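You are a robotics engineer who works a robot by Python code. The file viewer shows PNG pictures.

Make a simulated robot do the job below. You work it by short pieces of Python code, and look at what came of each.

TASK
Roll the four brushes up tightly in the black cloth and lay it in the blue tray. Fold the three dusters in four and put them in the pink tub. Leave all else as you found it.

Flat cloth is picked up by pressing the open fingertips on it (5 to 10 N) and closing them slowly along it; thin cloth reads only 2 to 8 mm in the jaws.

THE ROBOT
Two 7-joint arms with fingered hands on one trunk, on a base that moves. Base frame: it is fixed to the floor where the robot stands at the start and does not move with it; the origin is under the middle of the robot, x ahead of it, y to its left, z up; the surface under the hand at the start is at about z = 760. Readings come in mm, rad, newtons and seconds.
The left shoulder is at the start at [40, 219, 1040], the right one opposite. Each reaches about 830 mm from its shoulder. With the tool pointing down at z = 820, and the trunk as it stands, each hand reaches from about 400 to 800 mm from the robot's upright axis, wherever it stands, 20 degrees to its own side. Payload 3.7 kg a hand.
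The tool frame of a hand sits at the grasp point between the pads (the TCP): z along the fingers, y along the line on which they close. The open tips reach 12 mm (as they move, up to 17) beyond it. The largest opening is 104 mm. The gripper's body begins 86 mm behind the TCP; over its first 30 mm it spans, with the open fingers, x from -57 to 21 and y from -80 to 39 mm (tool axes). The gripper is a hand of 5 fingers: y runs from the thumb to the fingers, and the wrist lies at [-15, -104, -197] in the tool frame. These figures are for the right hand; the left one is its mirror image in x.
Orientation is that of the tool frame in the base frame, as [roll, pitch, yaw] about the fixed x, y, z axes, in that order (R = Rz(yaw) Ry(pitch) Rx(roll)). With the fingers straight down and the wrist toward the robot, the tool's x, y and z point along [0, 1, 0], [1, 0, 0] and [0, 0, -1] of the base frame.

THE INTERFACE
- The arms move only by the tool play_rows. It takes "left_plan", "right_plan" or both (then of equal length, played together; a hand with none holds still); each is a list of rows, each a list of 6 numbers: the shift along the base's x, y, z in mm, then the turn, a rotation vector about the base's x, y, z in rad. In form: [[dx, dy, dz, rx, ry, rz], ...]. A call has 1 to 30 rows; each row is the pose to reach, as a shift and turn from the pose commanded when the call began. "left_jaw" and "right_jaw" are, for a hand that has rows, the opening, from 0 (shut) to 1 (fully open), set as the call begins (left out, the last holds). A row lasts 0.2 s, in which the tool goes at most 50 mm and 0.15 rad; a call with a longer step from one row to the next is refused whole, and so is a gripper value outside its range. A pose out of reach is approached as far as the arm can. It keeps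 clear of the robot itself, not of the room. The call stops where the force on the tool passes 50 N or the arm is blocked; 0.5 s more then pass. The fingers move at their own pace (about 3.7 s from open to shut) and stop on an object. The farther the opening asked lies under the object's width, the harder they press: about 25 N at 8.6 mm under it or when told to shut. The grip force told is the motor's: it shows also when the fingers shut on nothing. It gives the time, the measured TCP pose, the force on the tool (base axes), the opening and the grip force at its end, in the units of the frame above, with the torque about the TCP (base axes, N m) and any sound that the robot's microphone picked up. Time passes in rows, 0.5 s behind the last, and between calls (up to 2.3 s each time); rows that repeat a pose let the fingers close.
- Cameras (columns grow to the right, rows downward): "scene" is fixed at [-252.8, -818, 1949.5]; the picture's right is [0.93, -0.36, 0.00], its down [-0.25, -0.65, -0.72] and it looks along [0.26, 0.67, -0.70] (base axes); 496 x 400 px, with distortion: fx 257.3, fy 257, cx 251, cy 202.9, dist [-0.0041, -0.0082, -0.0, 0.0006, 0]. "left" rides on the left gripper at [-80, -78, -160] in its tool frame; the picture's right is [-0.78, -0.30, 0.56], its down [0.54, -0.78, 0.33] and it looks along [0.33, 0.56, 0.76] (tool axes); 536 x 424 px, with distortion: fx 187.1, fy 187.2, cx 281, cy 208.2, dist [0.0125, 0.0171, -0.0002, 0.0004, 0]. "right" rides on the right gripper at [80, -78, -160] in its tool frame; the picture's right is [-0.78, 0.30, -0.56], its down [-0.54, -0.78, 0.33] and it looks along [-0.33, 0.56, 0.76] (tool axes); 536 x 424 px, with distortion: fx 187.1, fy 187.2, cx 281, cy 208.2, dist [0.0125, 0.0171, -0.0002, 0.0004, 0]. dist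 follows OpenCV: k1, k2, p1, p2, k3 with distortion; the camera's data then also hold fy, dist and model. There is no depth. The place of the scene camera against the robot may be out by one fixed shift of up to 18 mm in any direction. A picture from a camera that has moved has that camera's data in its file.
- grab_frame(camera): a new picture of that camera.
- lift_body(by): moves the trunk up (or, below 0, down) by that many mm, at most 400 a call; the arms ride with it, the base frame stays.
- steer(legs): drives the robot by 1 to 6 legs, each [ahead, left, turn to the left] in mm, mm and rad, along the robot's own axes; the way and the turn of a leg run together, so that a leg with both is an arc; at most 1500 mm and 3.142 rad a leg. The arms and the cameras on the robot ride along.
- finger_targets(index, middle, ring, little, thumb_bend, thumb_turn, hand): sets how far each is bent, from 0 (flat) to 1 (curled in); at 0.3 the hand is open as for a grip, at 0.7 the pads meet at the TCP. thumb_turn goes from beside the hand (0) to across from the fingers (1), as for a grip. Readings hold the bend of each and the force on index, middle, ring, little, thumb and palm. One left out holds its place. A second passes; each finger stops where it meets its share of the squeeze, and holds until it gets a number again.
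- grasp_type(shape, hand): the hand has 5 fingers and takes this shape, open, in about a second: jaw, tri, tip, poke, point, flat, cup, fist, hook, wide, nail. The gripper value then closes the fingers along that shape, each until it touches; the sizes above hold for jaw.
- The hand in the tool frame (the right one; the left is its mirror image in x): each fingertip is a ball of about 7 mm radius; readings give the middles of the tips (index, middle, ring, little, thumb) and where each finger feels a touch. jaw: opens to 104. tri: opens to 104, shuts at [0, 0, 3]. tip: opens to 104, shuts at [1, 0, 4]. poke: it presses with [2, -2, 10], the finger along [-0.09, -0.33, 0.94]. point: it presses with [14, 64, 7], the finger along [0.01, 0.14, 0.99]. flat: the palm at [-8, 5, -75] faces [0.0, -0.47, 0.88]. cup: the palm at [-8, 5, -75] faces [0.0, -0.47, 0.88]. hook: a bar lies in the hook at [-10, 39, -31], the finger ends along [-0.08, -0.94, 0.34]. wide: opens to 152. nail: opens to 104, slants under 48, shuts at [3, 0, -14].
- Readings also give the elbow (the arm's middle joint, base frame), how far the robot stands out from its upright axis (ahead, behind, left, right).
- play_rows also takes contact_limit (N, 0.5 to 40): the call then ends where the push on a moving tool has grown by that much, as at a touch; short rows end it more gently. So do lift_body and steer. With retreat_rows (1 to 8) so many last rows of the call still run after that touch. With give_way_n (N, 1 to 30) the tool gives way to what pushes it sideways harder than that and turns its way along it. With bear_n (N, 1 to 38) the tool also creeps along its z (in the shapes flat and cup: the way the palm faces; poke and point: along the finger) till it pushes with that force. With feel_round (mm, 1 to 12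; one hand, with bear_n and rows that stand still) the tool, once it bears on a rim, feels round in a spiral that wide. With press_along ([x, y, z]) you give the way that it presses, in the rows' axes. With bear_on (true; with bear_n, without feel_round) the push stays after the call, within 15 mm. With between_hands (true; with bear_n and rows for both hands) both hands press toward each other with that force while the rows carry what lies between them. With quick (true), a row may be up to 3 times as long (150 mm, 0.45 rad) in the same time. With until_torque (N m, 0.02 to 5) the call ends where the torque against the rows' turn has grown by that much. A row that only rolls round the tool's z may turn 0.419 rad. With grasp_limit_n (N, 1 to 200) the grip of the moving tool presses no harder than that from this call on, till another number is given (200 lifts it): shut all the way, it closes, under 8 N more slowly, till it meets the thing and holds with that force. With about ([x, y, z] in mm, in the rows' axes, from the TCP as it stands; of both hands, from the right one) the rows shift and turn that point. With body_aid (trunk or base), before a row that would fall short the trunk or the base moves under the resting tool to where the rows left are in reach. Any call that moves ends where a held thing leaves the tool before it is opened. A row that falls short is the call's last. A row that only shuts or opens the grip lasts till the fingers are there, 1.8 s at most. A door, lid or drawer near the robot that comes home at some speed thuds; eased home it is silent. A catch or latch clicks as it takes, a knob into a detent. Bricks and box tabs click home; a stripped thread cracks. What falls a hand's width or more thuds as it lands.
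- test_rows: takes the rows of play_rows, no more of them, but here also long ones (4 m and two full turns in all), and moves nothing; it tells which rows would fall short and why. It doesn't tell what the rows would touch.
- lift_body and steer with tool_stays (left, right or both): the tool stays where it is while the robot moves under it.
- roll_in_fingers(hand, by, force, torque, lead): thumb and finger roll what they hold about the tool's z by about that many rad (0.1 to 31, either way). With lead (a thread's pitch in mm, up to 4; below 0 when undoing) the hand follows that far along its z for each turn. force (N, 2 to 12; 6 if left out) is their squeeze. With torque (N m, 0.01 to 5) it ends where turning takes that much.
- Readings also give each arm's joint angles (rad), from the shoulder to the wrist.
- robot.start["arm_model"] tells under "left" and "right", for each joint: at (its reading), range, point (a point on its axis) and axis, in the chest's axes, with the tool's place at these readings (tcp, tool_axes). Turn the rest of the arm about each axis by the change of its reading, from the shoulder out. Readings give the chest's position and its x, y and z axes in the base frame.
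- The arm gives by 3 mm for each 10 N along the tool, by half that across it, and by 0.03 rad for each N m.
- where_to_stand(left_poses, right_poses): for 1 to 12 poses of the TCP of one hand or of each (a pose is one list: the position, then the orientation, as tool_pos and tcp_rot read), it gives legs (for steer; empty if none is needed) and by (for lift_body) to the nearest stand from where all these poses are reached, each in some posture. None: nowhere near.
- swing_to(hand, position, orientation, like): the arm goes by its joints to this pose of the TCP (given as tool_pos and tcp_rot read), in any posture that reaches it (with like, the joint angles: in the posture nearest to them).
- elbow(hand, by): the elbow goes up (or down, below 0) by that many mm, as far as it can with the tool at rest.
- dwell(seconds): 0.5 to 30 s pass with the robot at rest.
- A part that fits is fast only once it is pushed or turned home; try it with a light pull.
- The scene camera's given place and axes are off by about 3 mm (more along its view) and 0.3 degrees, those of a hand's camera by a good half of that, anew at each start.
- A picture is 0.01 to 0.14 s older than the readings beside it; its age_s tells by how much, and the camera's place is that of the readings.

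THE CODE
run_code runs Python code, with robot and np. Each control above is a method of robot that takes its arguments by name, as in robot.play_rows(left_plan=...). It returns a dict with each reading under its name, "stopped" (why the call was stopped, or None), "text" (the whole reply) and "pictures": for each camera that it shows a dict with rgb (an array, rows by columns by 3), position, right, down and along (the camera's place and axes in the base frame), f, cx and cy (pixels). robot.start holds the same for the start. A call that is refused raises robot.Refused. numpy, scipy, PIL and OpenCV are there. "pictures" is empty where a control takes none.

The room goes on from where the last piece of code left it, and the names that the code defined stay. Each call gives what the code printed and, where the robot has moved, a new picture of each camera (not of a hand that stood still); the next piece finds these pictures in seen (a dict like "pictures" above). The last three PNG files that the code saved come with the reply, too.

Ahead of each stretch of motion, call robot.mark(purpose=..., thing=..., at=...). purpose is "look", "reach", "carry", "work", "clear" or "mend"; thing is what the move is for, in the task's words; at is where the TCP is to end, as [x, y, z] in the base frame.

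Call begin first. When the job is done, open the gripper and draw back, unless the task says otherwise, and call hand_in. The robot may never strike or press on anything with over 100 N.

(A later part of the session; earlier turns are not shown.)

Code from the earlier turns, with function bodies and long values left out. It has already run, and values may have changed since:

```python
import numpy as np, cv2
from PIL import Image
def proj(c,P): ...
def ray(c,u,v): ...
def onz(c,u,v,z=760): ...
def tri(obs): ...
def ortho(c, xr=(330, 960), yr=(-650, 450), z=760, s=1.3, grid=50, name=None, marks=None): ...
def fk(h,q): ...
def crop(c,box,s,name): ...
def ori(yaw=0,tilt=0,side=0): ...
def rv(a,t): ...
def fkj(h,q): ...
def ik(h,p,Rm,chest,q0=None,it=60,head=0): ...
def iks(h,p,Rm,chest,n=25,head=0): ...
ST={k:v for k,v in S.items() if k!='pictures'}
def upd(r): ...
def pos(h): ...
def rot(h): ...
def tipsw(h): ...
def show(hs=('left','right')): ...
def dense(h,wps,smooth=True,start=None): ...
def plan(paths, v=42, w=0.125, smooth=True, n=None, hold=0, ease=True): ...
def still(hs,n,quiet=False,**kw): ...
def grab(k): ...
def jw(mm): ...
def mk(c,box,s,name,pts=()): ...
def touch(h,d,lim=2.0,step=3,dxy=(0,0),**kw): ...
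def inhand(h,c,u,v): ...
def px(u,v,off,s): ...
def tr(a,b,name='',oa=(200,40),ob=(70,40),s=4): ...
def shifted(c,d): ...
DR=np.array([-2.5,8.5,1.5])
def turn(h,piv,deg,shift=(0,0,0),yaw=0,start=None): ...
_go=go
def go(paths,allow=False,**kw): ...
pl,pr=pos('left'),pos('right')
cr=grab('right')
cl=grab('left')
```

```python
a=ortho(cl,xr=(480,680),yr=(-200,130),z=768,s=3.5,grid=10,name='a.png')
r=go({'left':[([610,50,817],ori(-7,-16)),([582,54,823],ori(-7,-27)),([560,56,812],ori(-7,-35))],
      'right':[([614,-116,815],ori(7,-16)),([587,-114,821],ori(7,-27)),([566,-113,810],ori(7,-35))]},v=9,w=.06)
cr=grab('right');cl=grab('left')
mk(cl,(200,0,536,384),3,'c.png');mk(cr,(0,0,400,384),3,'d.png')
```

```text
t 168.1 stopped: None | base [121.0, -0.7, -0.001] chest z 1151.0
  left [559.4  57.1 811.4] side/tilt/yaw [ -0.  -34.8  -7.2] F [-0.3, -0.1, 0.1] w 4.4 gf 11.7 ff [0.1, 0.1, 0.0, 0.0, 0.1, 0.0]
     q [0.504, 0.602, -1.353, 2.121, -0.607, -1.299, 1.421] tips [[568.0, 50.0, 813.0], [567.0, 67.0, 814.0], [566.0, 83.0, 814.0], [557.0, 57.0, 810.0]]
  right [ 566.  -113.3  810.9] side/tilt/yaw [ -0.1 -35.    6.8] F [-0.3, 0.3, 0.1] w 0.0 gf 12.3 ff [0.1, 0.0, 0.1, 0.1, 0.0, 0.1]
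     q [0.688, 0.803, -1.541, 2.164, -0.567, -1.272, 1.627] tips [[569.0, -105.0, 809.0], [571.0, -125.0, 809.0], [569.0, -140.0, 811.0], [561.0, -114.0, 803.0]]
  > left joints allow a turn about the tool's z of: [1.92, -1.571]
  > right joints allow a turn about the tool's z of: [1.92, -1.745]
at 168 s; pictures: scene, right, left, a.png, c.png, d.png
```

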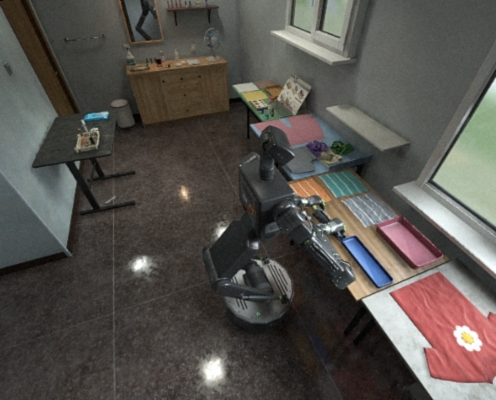

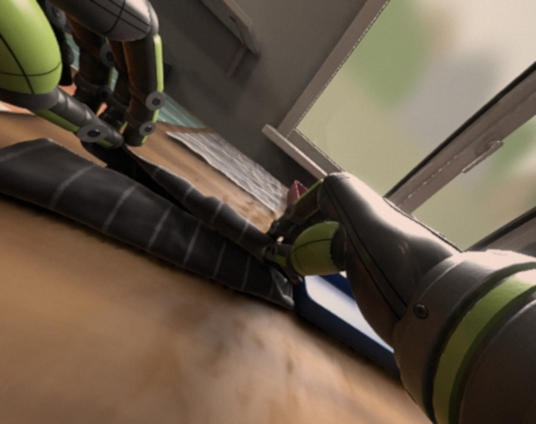

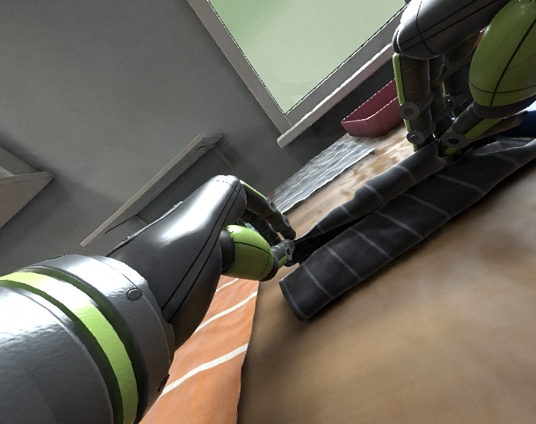

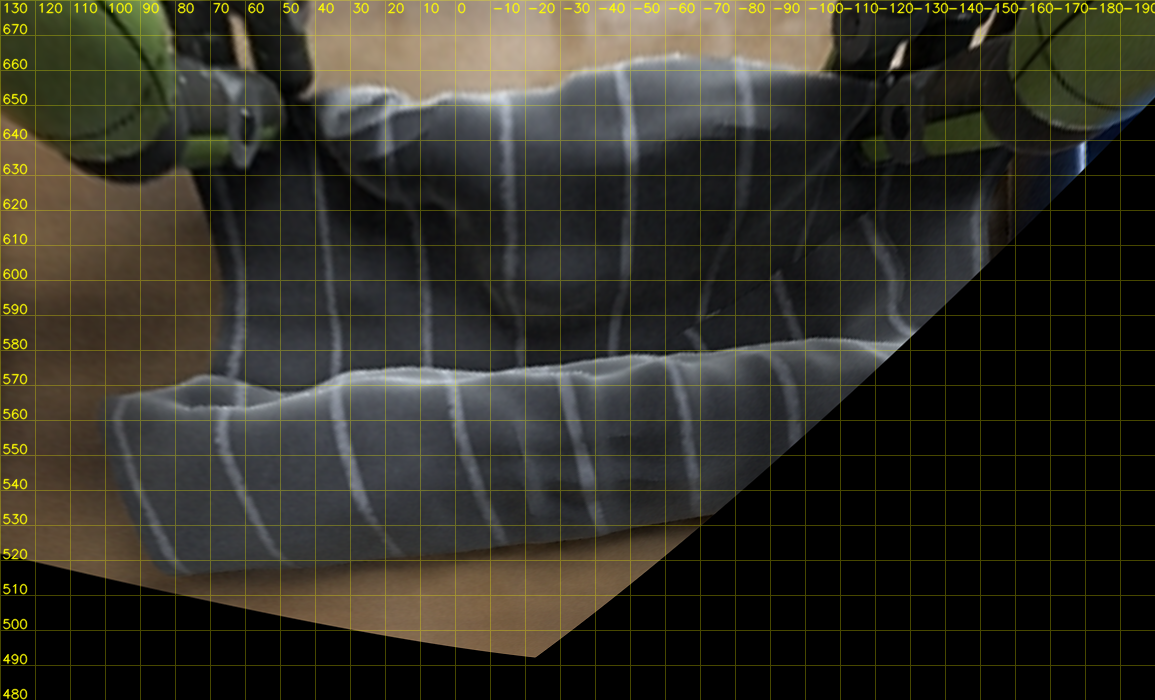

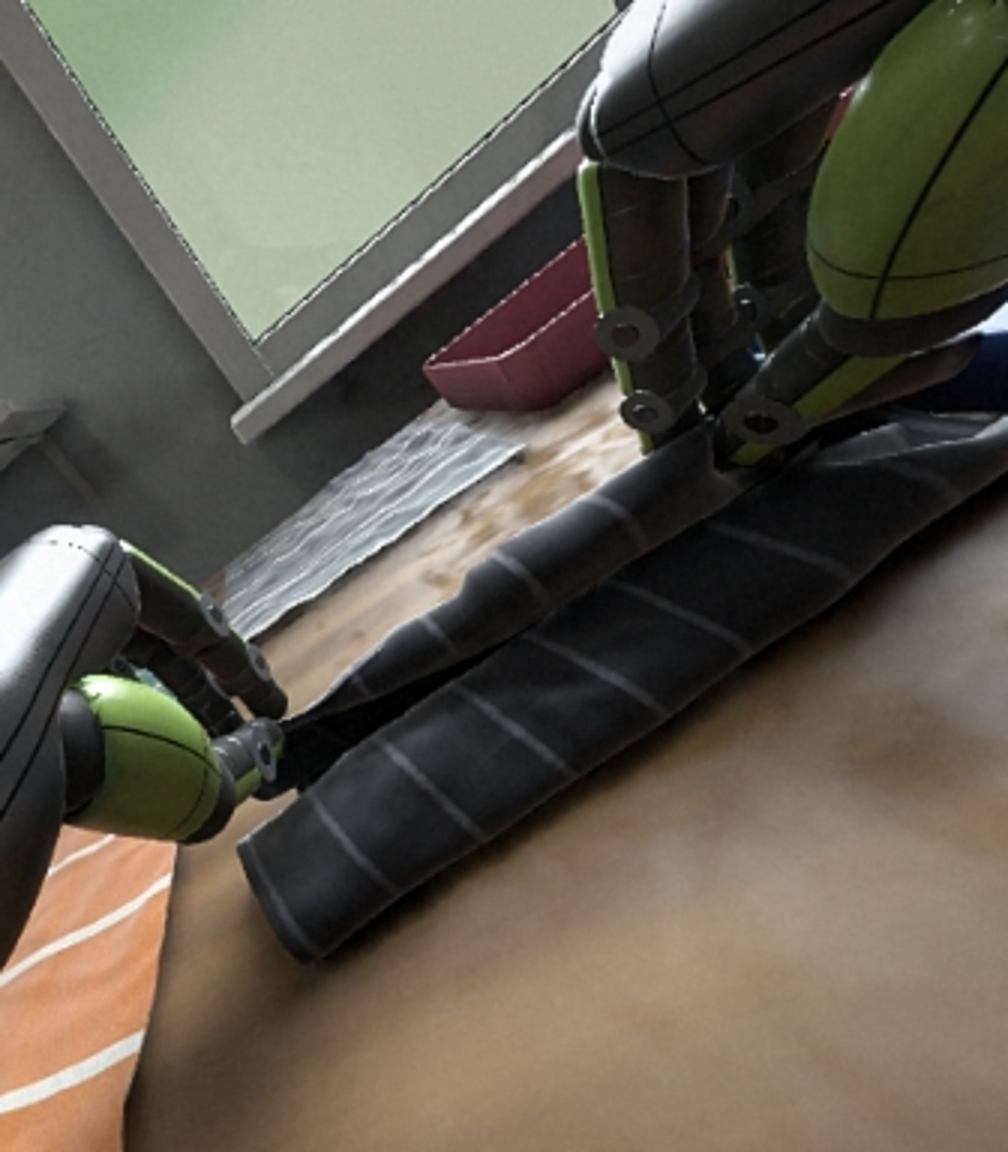

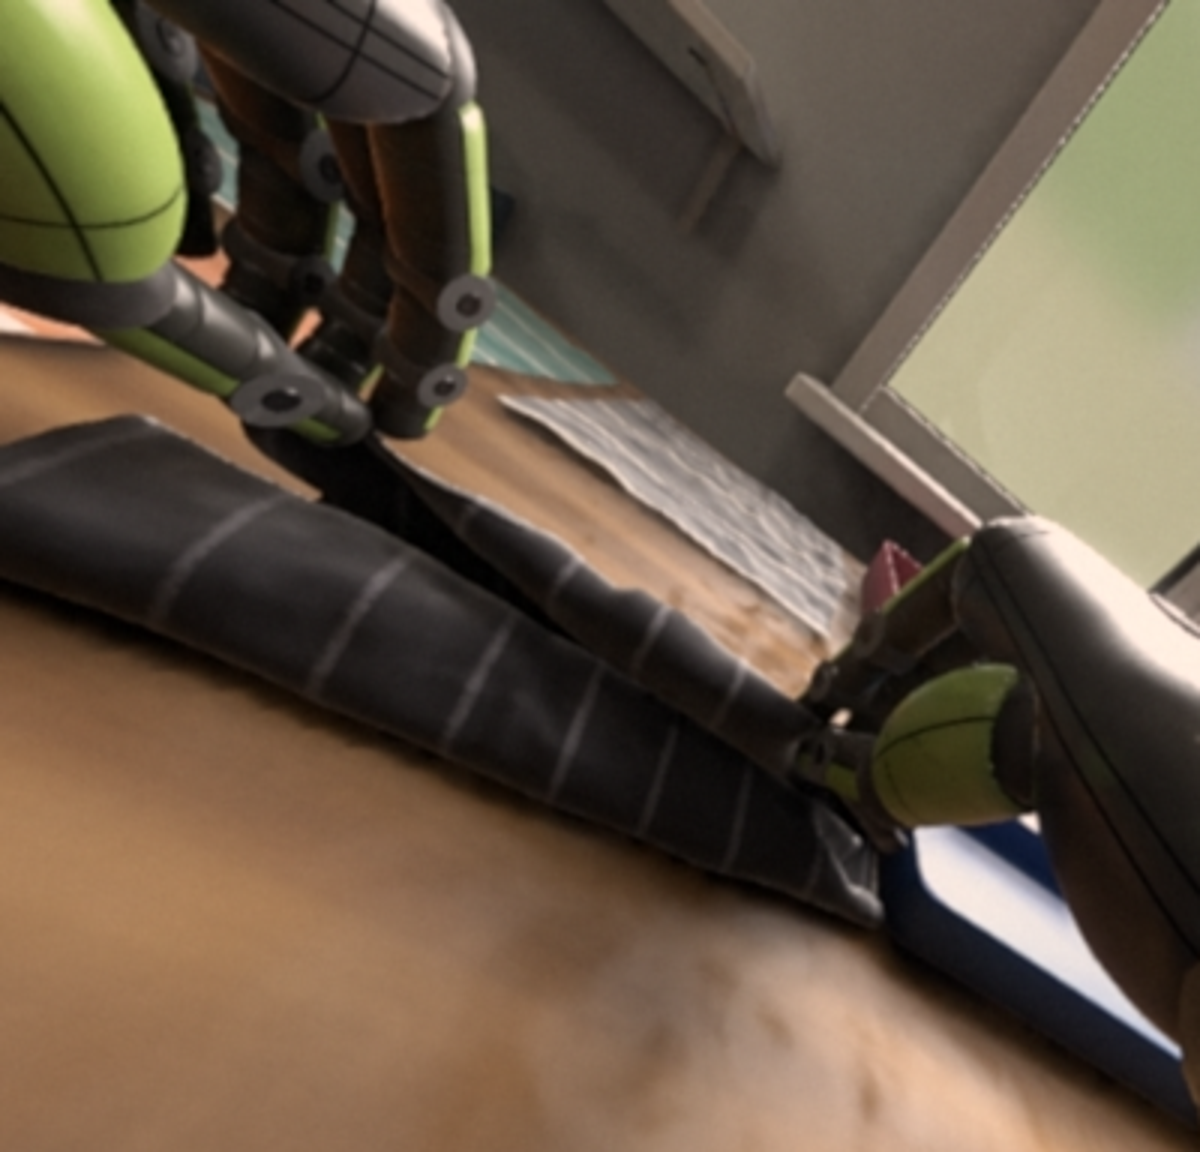

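```python
r=go({'left':[([538,58,807],ori(-5,-38)),([520,59,798],ori(-3,-40))],
      'right':[([548,-112,808],ori(8,-38)),([532,-111,800],ori(9,-40))]},v=6,w=.06,contact_limit=2.5)
cr=grab('right');cl=grab('left')
mk(cl,(200,0,536,384),3,'c.png');mk(cr,(0,0,400,384),3,'d.png')
sc=grab('scene');mk(sc,(290,180,390,280),10,'a.png')
```

```text
t 170.4 stopped: None | base [121.0, -0.7, -0.001] chest z 1150.3
  left [519.9  58.7 798.5] side/tilt/yaw [  0.2 -40.2  -2.9] F [0.0, 0.2, 0.2] w 4.4 gf 12.1 ff [0.0, 0.0, 0.0, 0.1, 0.0, 0.0]
     q [0.382, 0.572, -1.431, 2.112, -0.887, -1.408, 1.511] tips [[529.0, 52.0, 801.0], [527.0, 69.0, 802.0], [524.0, 85.0, 801.0], [518.0, 58.0, 797.0]]
  right [ 531.5 -111.   799.5] side/tilt/yaw [ -0.2 -40.3   9.4] F [-0.3, 0.2, 0.1] w 0.0 gf 12.3 ff [0.1, 0.0, 0.0, 0.1, 0.1, 0.0]
     q [0.595, 0.829, -1.62, 2.171, -0.826, -1.278, 1.724] tips [[534.0, -102.0, 798.0], [537.0, -122.0, 798.0], [535.0, -138.0, 799.0], [527.0, -112.0, 791.0]]
  > left joints allow a turn about the tool's z of: [2.443, -1.745]
  > right joints allow a turn about the tool's z of: [2.094, -1.92]
at 171 s; pictures: scene, right, left, c.png, d.png, a.png
```

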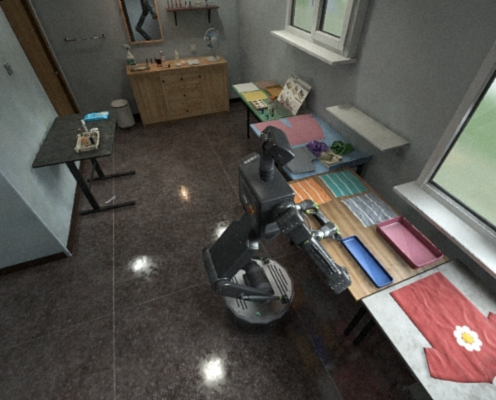

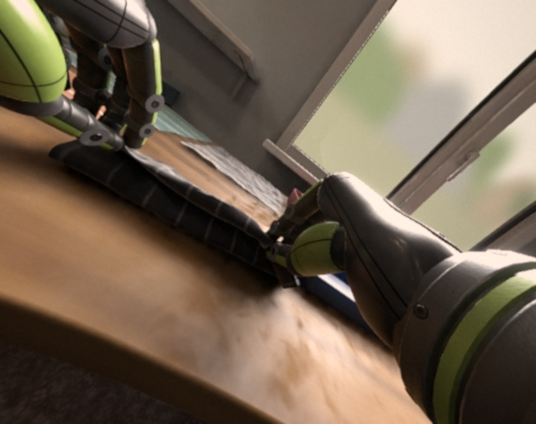

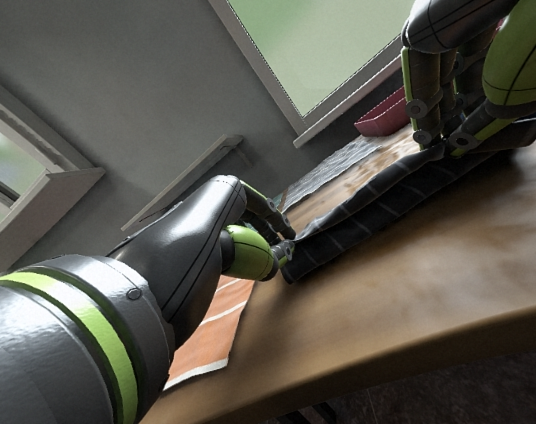

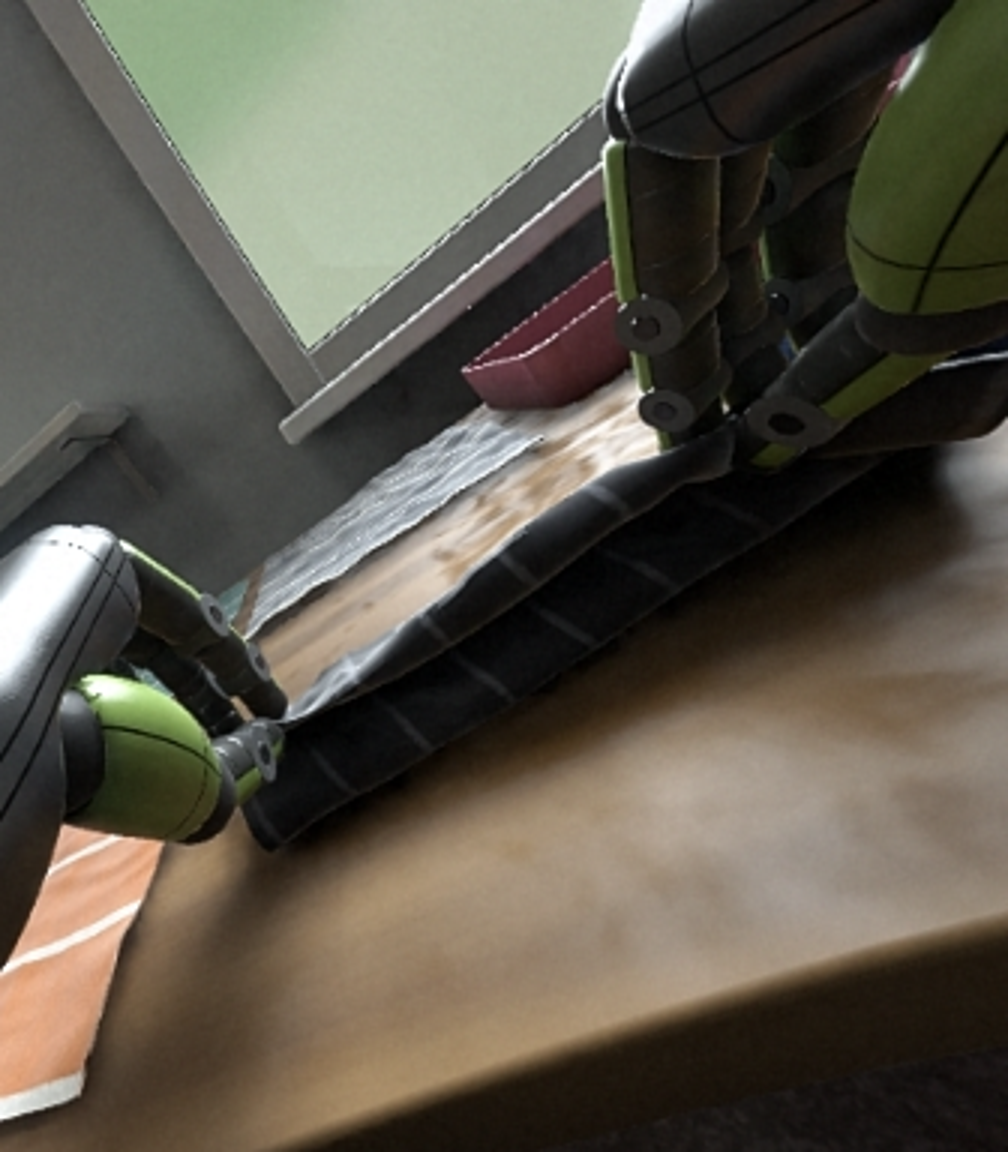

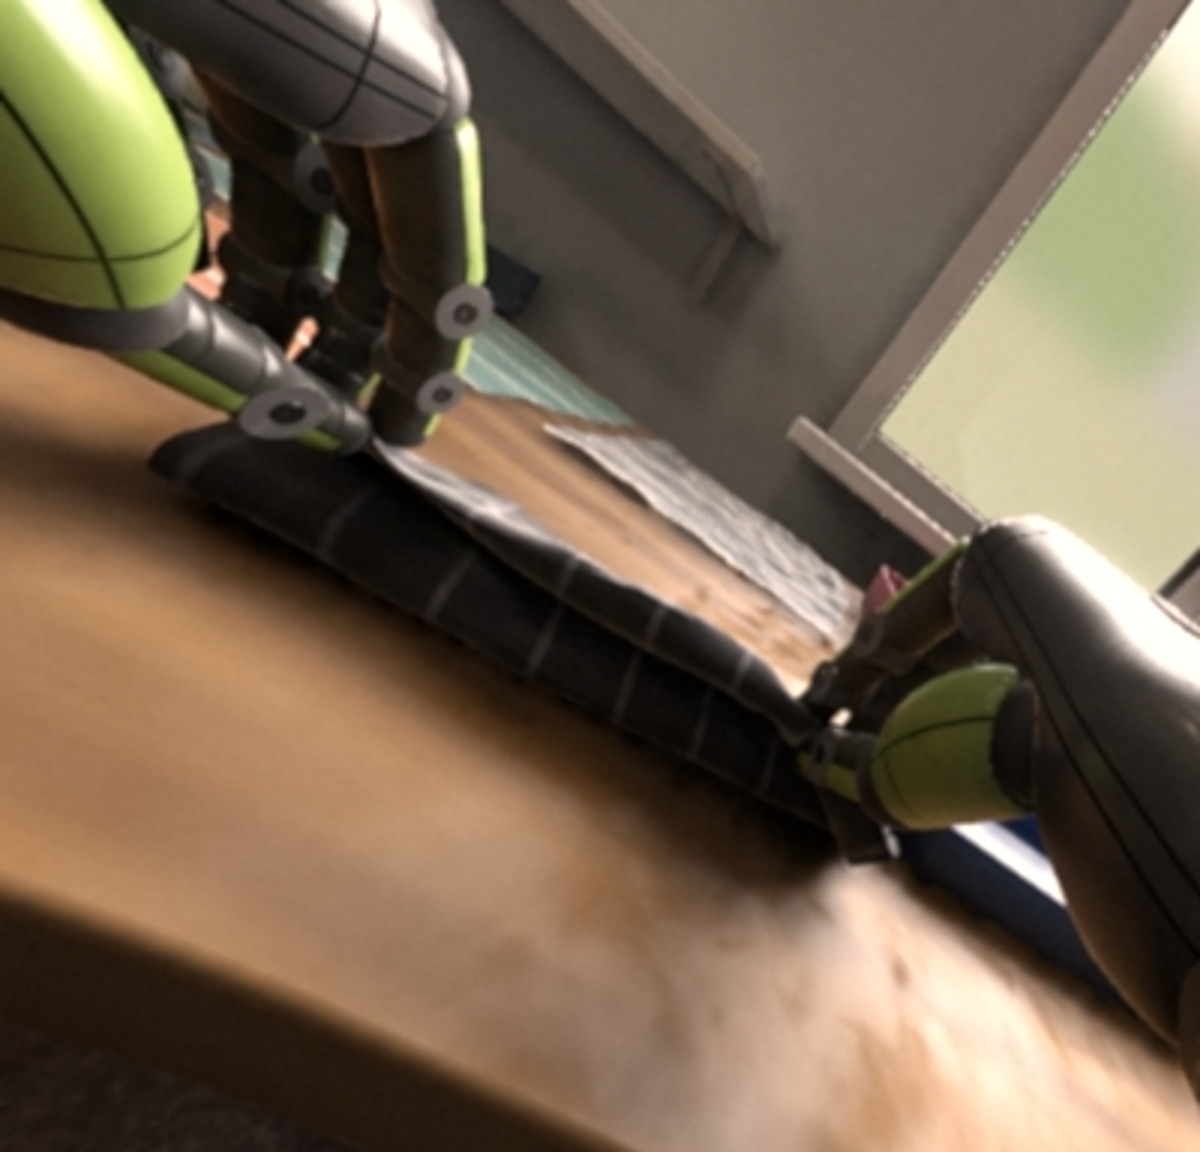

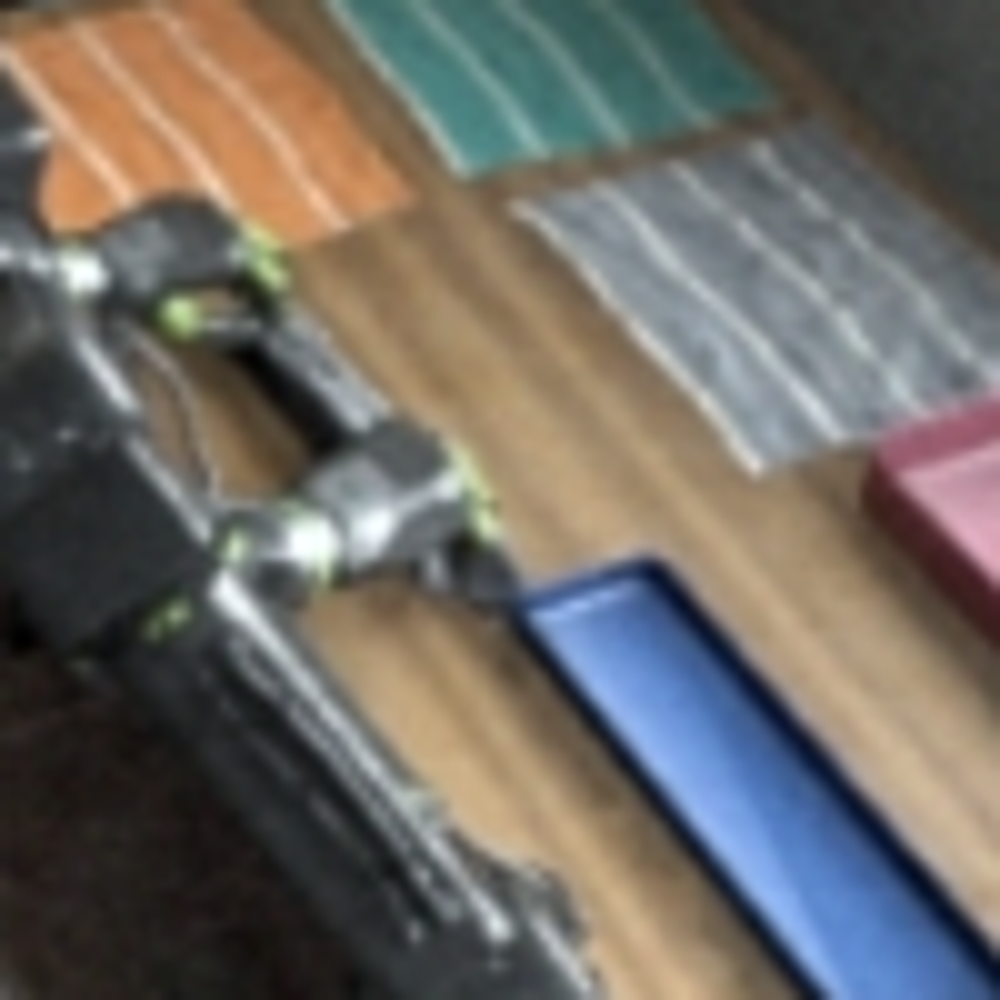

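```python
print(cl['position'],cr['position'])
for u,v in ((272,852),(432,750),(592,645),(770,528)): print('L',onz(cl,*px(u,v,(200,0),3),763).round(0))
for u,v in ((325,560),(430,618),(525,678),(615,722),(692,760),(760,795)): print('R',onz(cr,*px(u,v,(0,0),3),761).round(0))
def elev(c,x,yr=(-190,130),zr=(750,830),s=4,name=None):
    H=int((zr[1]-zr[0])*s);W=int((yr[1]-yr[0])*s)
    Z=zr[1]-(np.arange(H)+.5)/s;Y=yr[1]-(np.arange(W)+.5)/s;ZZ,YY=np.meshgrid(Z,Y,indexing='ij')
    uv=proj(c,np.stack([np.full_like(ZZ,x),YY,ZZ],-1)).astype(np.float32)
    im=cv2.remap(np.ascontiguousarray(c['rgb']),uv[...,0],uv[...,1],cv2.INTER_CUBIC)
    im=(255*(im/255.)**.6).astype(np.uint8)
    for z in range(int(zr[0]),int(zr[1]),10):
        r=int((zr[1]-z)*s);cv2.line(im,(0,r),(12,r),(255,255,0),1);cv2.putText(im,str(z),(14,r+3),0,.4,(255,255,0),1)
    for y in range(int(yr[0])//20*20,int(yr[1]),20):
        q=int((yr[1]-y)*s);cv2.line(im,(q,0),(q,8),(255,255,0),1);cv2.putText(im,str(y),(q-10,20),0,.4,(255,255,0),1)
    if name: Image.fromarray(im).save(name)
    return im
Image.fromarray(np.vstack([elev(cl,525),elev(shifted(cr,DR),525)])).save('a.png')
```

```text
[353.9 -13.  870.1] [357.9 -58.9 871.6]
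L [508.  78. 763.]
L [514.  14. 763.]
L [521. -43. 763.]
L [530. -98. 763.]
R [517.  37. 761.]
R [520.   8. 761.]
R [520. -23. 761.]
R [526. -52. 761.]
R [532. -80. 761.]
R [ 537. -108.  761.]
at 171 s; pictures: a.png
```

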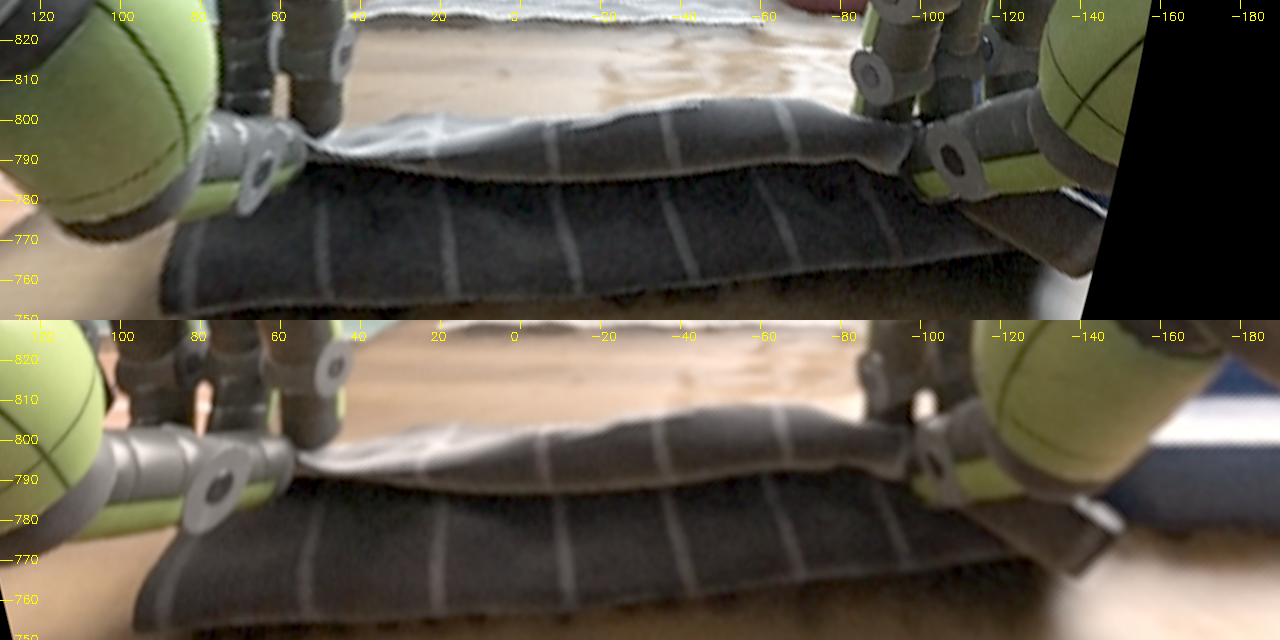

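```python
r=go({'left':[([510,59,792],None),([504,59,785],None)],'right':[([523,-111,795],None),([517,-111,788],None)]},v=5,contact_limit=2.0)
robot.mark(purpose='clear',thing='black cloth',at=[500,59,830])
rows=[[-2,0,1,0,0,0],[-5,0,2,0,0,0],[-9,0,3,0,0,0],[-14,0,4,0,0,0]]
r=upd(robot.play_rows(left_plan=rows,right_plan=rows,left_jaw=jw(20),right_jaw=jw(20)));show()
cr=grab('right');cl=grab('left')
Image.fromarray(np.vstack([elev(cl,515),elev(shifted(cr,DR),515)])).save('a.png')
```

```text
t 173.8 stopped: None | base [121.0, -0.7, -0.001] chest z 1150.6
  left [504.4  58.5 785.3] side/tilt/yaw [  0.1 -40.3  -3. ] F [0.2, -0.5, 0.5] w 4.4 gf 12.5 ff [0.0, 0.0, 0.0, 0.1, 0.0, 0.0]
     q [0.354, 0.574, -1.471, 2.094, -0.942, -1.424, 1.552] tips [[513.0, 52.0, 788.0], [511.0, 69.0, 788.0], [509.0, 85.0, 788.0], [502.0, 58.0, 783.0]]
  right [ 517.2 -110.7  787.8] side/tilt/yaw [ -0.2 -40.3   9.6] F [-0.5, 0.1, 0.2] w 0.0 gf 12.4 ff [0.0, 0.0, 0.0, 0.0, 0.1, 0.0]
     q [0.552, 0.824, -1.635, 2.159, -0.883, -1.292, 1.745] tips [[520.0, -102.0, 786.0], [522.0, -122.0, 786.0], [521.0, -137.0, 788.0], [513.0, -112.0, 779.0]]
  > left joints allow a turn about the tool's z of: [4.014, -1.745]
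  > right joints allow a turn about the tool's z of: [2.269, -1.92]
t 175.1 stopped: None | base [121.0, -0.7, -0.001] chest z 1150.6
  left [489.7  58.6 788.9] side/tilt/yaw [  0.1 -40.2  -3. ] F [0.0, 0.2, 0.0] w 19.4 gf 0.0 ff [0.0, 0.0, 0.0, 0.0, 0.1, 0.0]
     q [0.326, 0.578, -1.485, 2.128, -0.974, -1.449, 1.536] tips [[505.0, 52.0, 797.0], [506.0, 69.0, 797.0], [504.0, 85.0, 800.0], [478.0, 60.0, 775.0]]
  right [ 502.8 -110.7  792. ] side/tilt/yaw [ -0.2 -40.3   9.6] F [-0.2, 0.1, -0.2] w 20.9 gf 0.2 ff [0.0, 0.0, 0.0, 0.0, 0.0, 0.1]
     q [0.525, 0.834, -1.644, 2.199, -0.909, -1.319, 1.728] tips [[517.0, -102.0, 800.0], [520.0, -119.0, 800.0], [520.0, -135.0, 802.0], [492.0, -113.0, 778.0]]
  > left joints allow a turn about the tool's z of: [3.84, -1.745]
  > right joints allow a turn about the tool's z of: [2.269, -1.92]
at 175 s; pictures: scene, right, left, a.png
```

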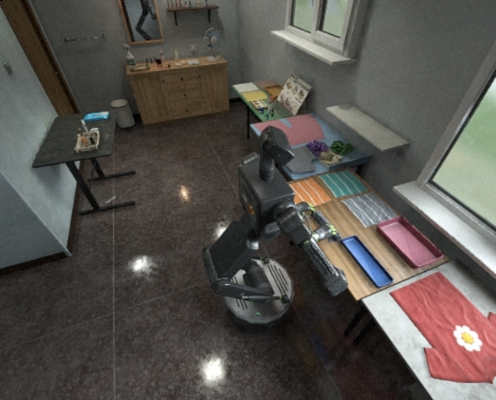

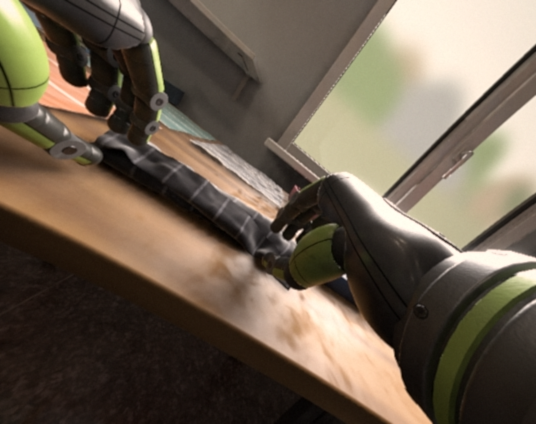

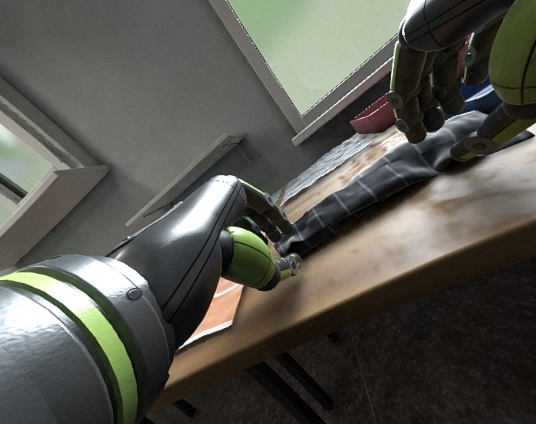

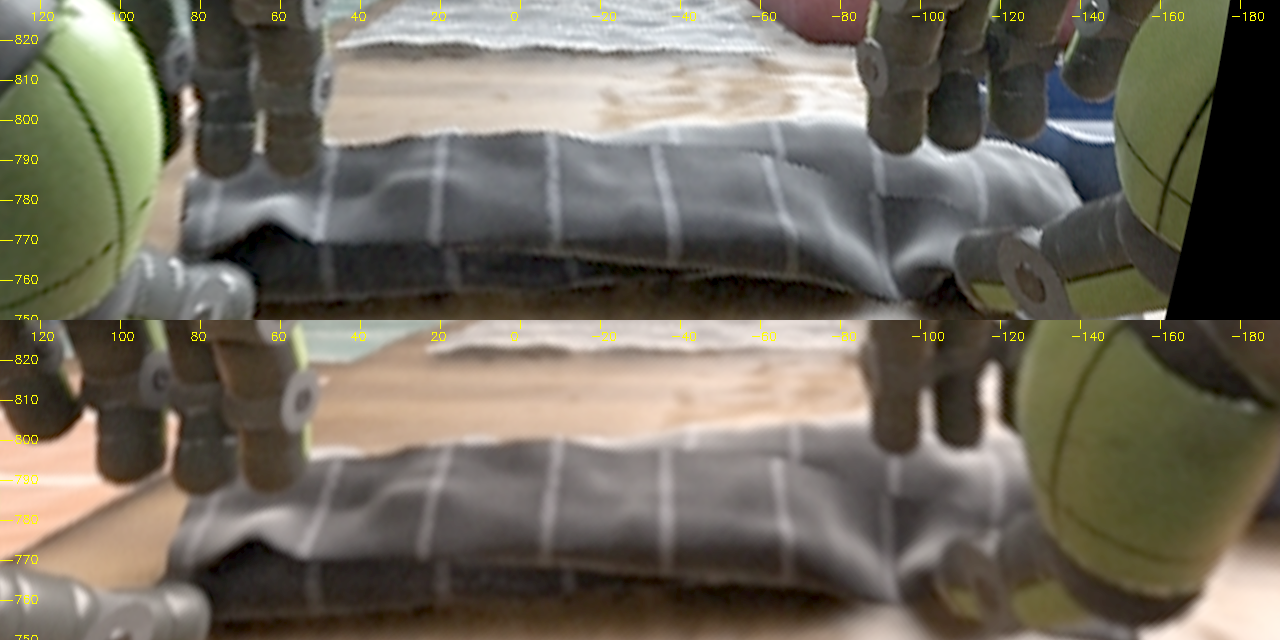

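```python
robot.mark(purpose='reach',thing='the roll',at=[535,35,772])
pl,pr=pos('left'),pos('right')
r=go({'left':[(pl+[-4,0,14],None),([505,50,828],ori(0,-18,-2)),([535,42,830],ori(5,5,-3))],
      'right':[(pr+[-4,0,14],None),([518,-112,830],ori(8,-18,2)),([546,-112,830],ori(6,5,3))]},v=14,w=.11,left_jaw=jw(30),right_jaw=jw(30))
cr=grab('right');cl=grab('left')
ortho(cl,xr=(450,650),yr=(-200,130),z=772,s=3.5,grid=10,name='a.png',marks=list(tipsw('left')))
ortho(cr,xr=(450,650),yr=(-200,130),z=770,s=3.5,grid=10,name='b.png',marks=list(tipsw('right')));print(cl['position'],cr['position'])
```

```text
t 177.6 stopped: None | base [121.0, -0.7, -0.001] chest z 1150.6
  left [536.   41.7 829.9] side/tilt/yaw [-3.2  5.1  5.2] F [-0.6, 0.2, 0.3] w 27.9 gf 0.2 ff [0.1, 0.0, 0.0, 0.0, 0.0, 0.0]
     q [0.595, 0.318, -0.939, 2.08, 0.22, -1.838, 1.127] tips [[558.0, 37.0, 824.0], [557.0, 54.0, 824.0], [556.0, 70.0, 826.0], [513.0, 39.0, 828.0]]
  right [ 546.9 -112.4  830.7] side/tilt/yaw [2.9 5.3 5.8] F [-0.3, 0.0, 0.1] w 30.4 gf 0.0 ff [0.1, 0.0, 0.1, 0.0, 0.1, 0.0]
     q [1.002, 0.763, -1.335, 2.143, 0.63, -1.41, 1.257] tips [[567.0, -104.0, 825.0], [569.0, -121.0, 824.0], [571.0, -137.0, 827.0], [524.0, -114.0, 830.0]]
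  > left joints allow a turn about the tool's z of: [4.189, -0.175]
  > right joints allow a turn about the tool's z of: [1.745, -4.014]
[ 480.2  -34.5 1000.1] [ 477.5  -48.  1001.5]
at 178 s; pictures: scene, right, left, a.png, b.png
```

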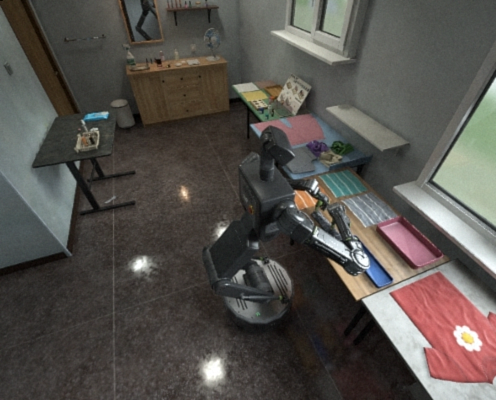

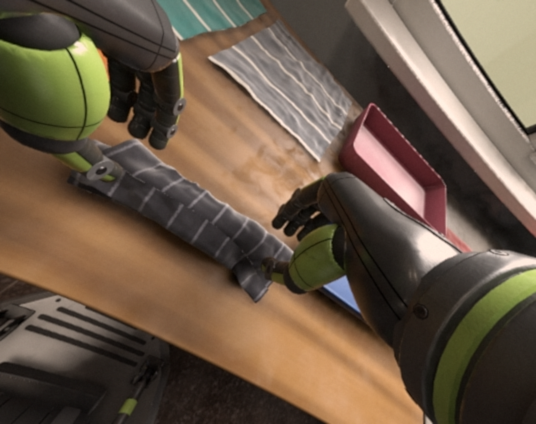

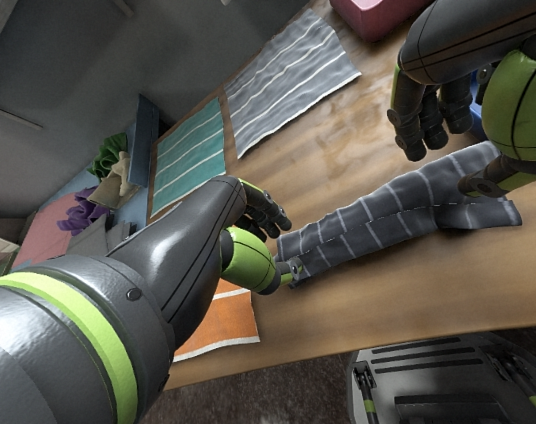

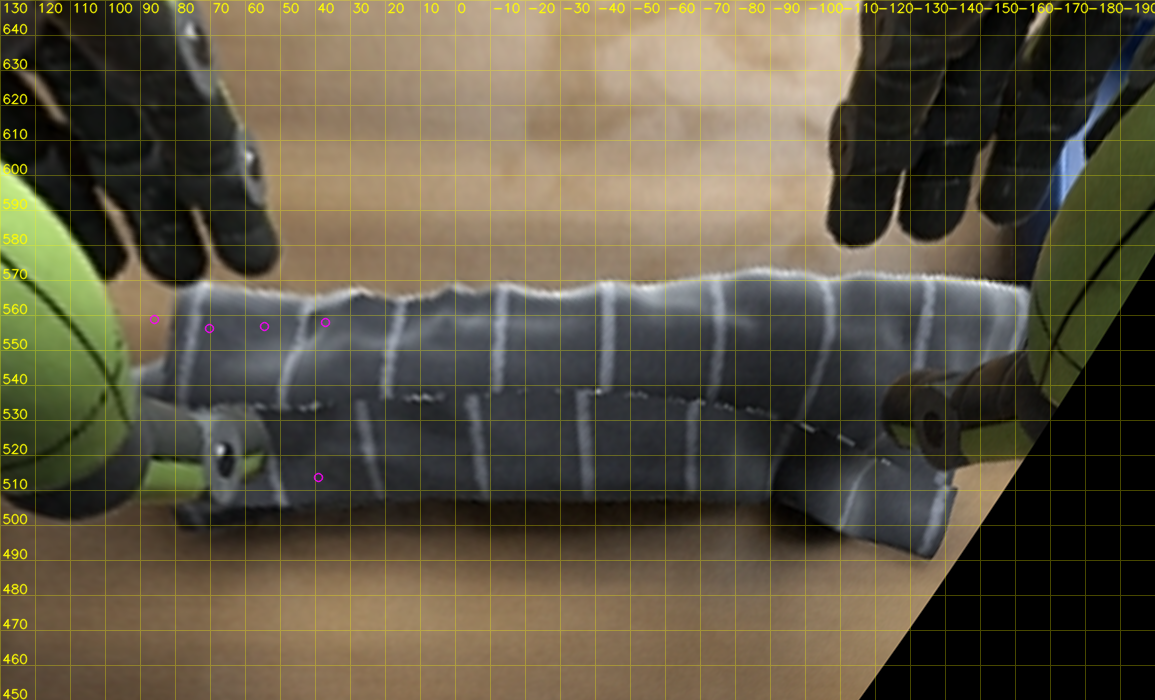

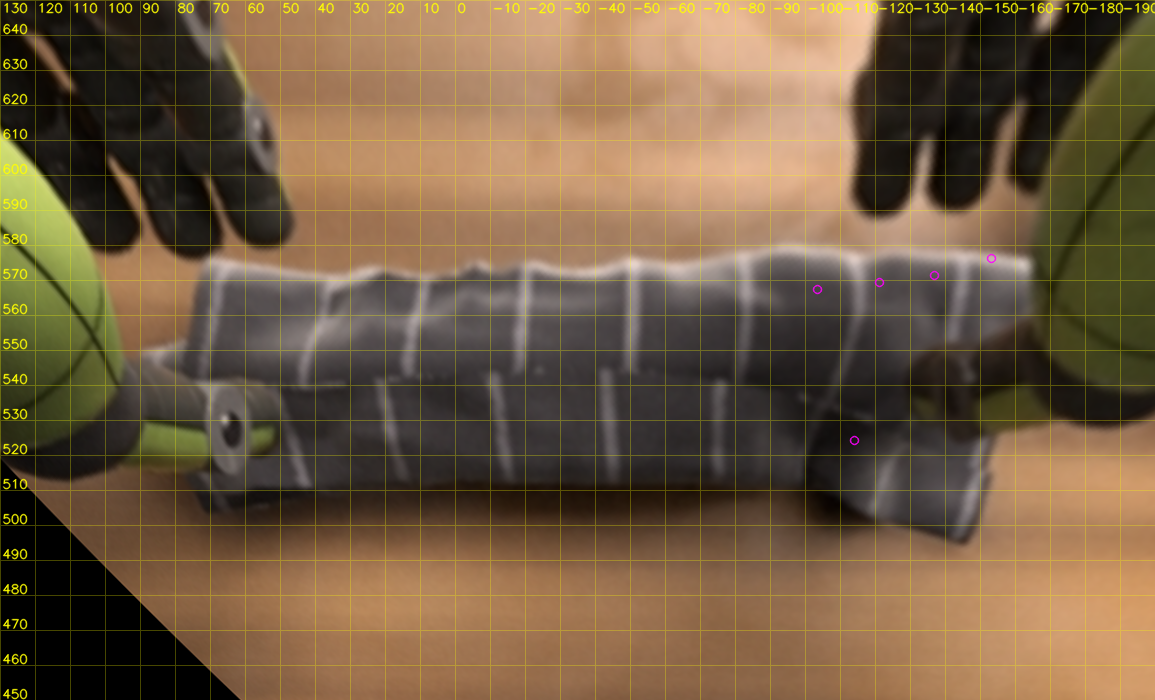

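```python
def avg(k,n=4):
    cs=[grab(k) for i in range(n)];c=dict(cs[0]);c['rgb']=np.mean([x['rgb'] for x in cs],0).astype(np.uint8);return c
def gam(c,g=.65):
    c=dict(c);c['rgb']=(255*(c['rgb']/255.)**g).astype(np.uint8);return c
cl=avg('left');cr=avg('right')
mk(gam(cl),(265,130,536,300),5,'c.png');mk(gam(cr),(60,130,320,320),5,'d.png')
```

```text
at 178 s; pictures: c.png, d.png
```

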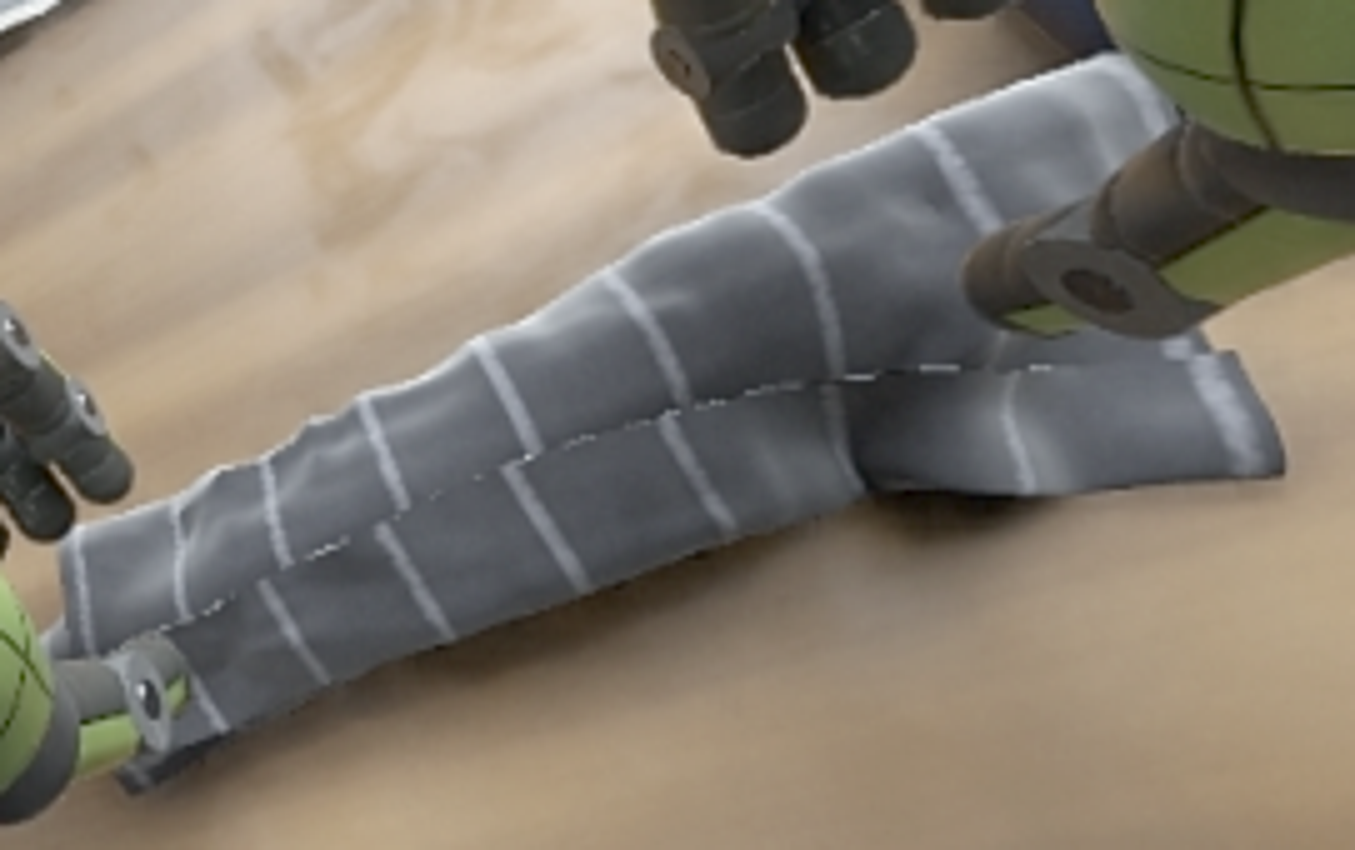

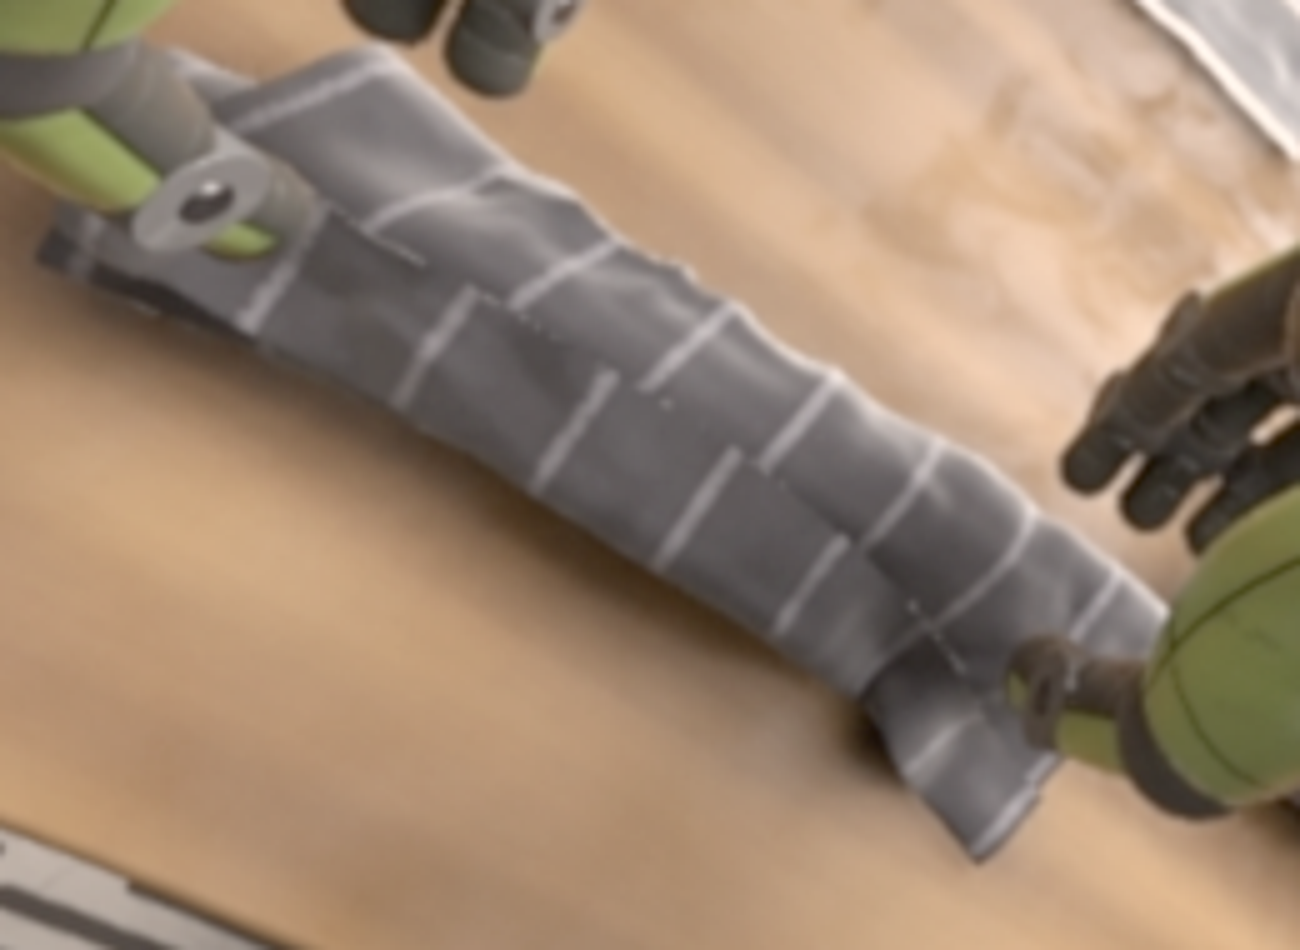

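```python
import inspect
show(['left','right'])
print(ST.keys())
```

```text
t 177.6 stopped: None | base [121.0, -0.7, -0.001] chest z 1150.6
  left [536.   41.7 829.9] side/tilt/yaw [-3.2  5.1  5.2] F [-0.6, 0.2, 0.3] w 27.9 gf 0.2 ff [0.1, 0.0, 0.0, 0.0, 0.0, 0.0]
     q [0.595, 0.318, -0.939, 2.08, 0.22, -1.838, 1.127] tips [[558.0, 37.0, 824.0], [557.0, 54.0, 824.0], [556.0, 70.0, 826.0], [513.0, 39.0, 828.0]]
  right [ 546.9 -112.4  830.7] side/tilt/yaw [2.9 5.3 5.8] F [-0.3, 0.0, 0.1] w 30.4 gf 0.0 ff [0.1, 0.0, 0.1, 0.0, 0.1, 0.0]
     q [1.002, 0.763, -1.335, 2.143, 0.63, -1.41, 1.257] tips [[567.0, -104.0, 825.0], [569.0, -121.0, 824.0], [571.0, -137.0, 827.0], [524.0, -114.0, 830.0]]
  > left joints allow a turn about the tool's z of: [4.189, -0.175]
  > right joints allow a turn about the tool's z of: [1.745, -4.014]
dict_keys(['stopped', 'text', 'clock', 'left_tool_pos', 'left_tcp_rot', 'left_contact_force', 'left_torque', 'left_grip_width', 'left_finger_force', 'left_shape', 'left_bend', 'left_finger forces', 'left_fingertips', 'left_joint angles', 'left_elbow', 'right_tool_pos', 'right_tcp_rot', 'right_contact_force', 'right_torque', 'right_grip_width', 'right_finger_force', 'right_shape', 'right_bend', 'right_finger forces', 'right_fingertips', 'right_joint angles', 'right_elbow', 'trunk travel left (down, up)', 'robot x, y, heading', 'stands out', 'chest position', 'chest axes', 'arm_model', 'right hand out of reach, approached as far as the arm can', "left joints allow a turn about the tool's z of", "right joints allow a turn about the tool's z of", 'stopped in row 6 (left hand)', 'right_touch', 'stopped in row 8 (right hand)', 'left_mean force', 'left_touch', 'right_mean force', 'stopped in row 3 (left hand)', 'stopped in row 4 (right hand)', 'stopped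 in row 4 (left hand)', 'right_still pressing with', 'stopped in row 3 (right hand)', 'stopped in row 11 (left hand)'])
at 178 s; pictures: none, as the robot has not moved
```

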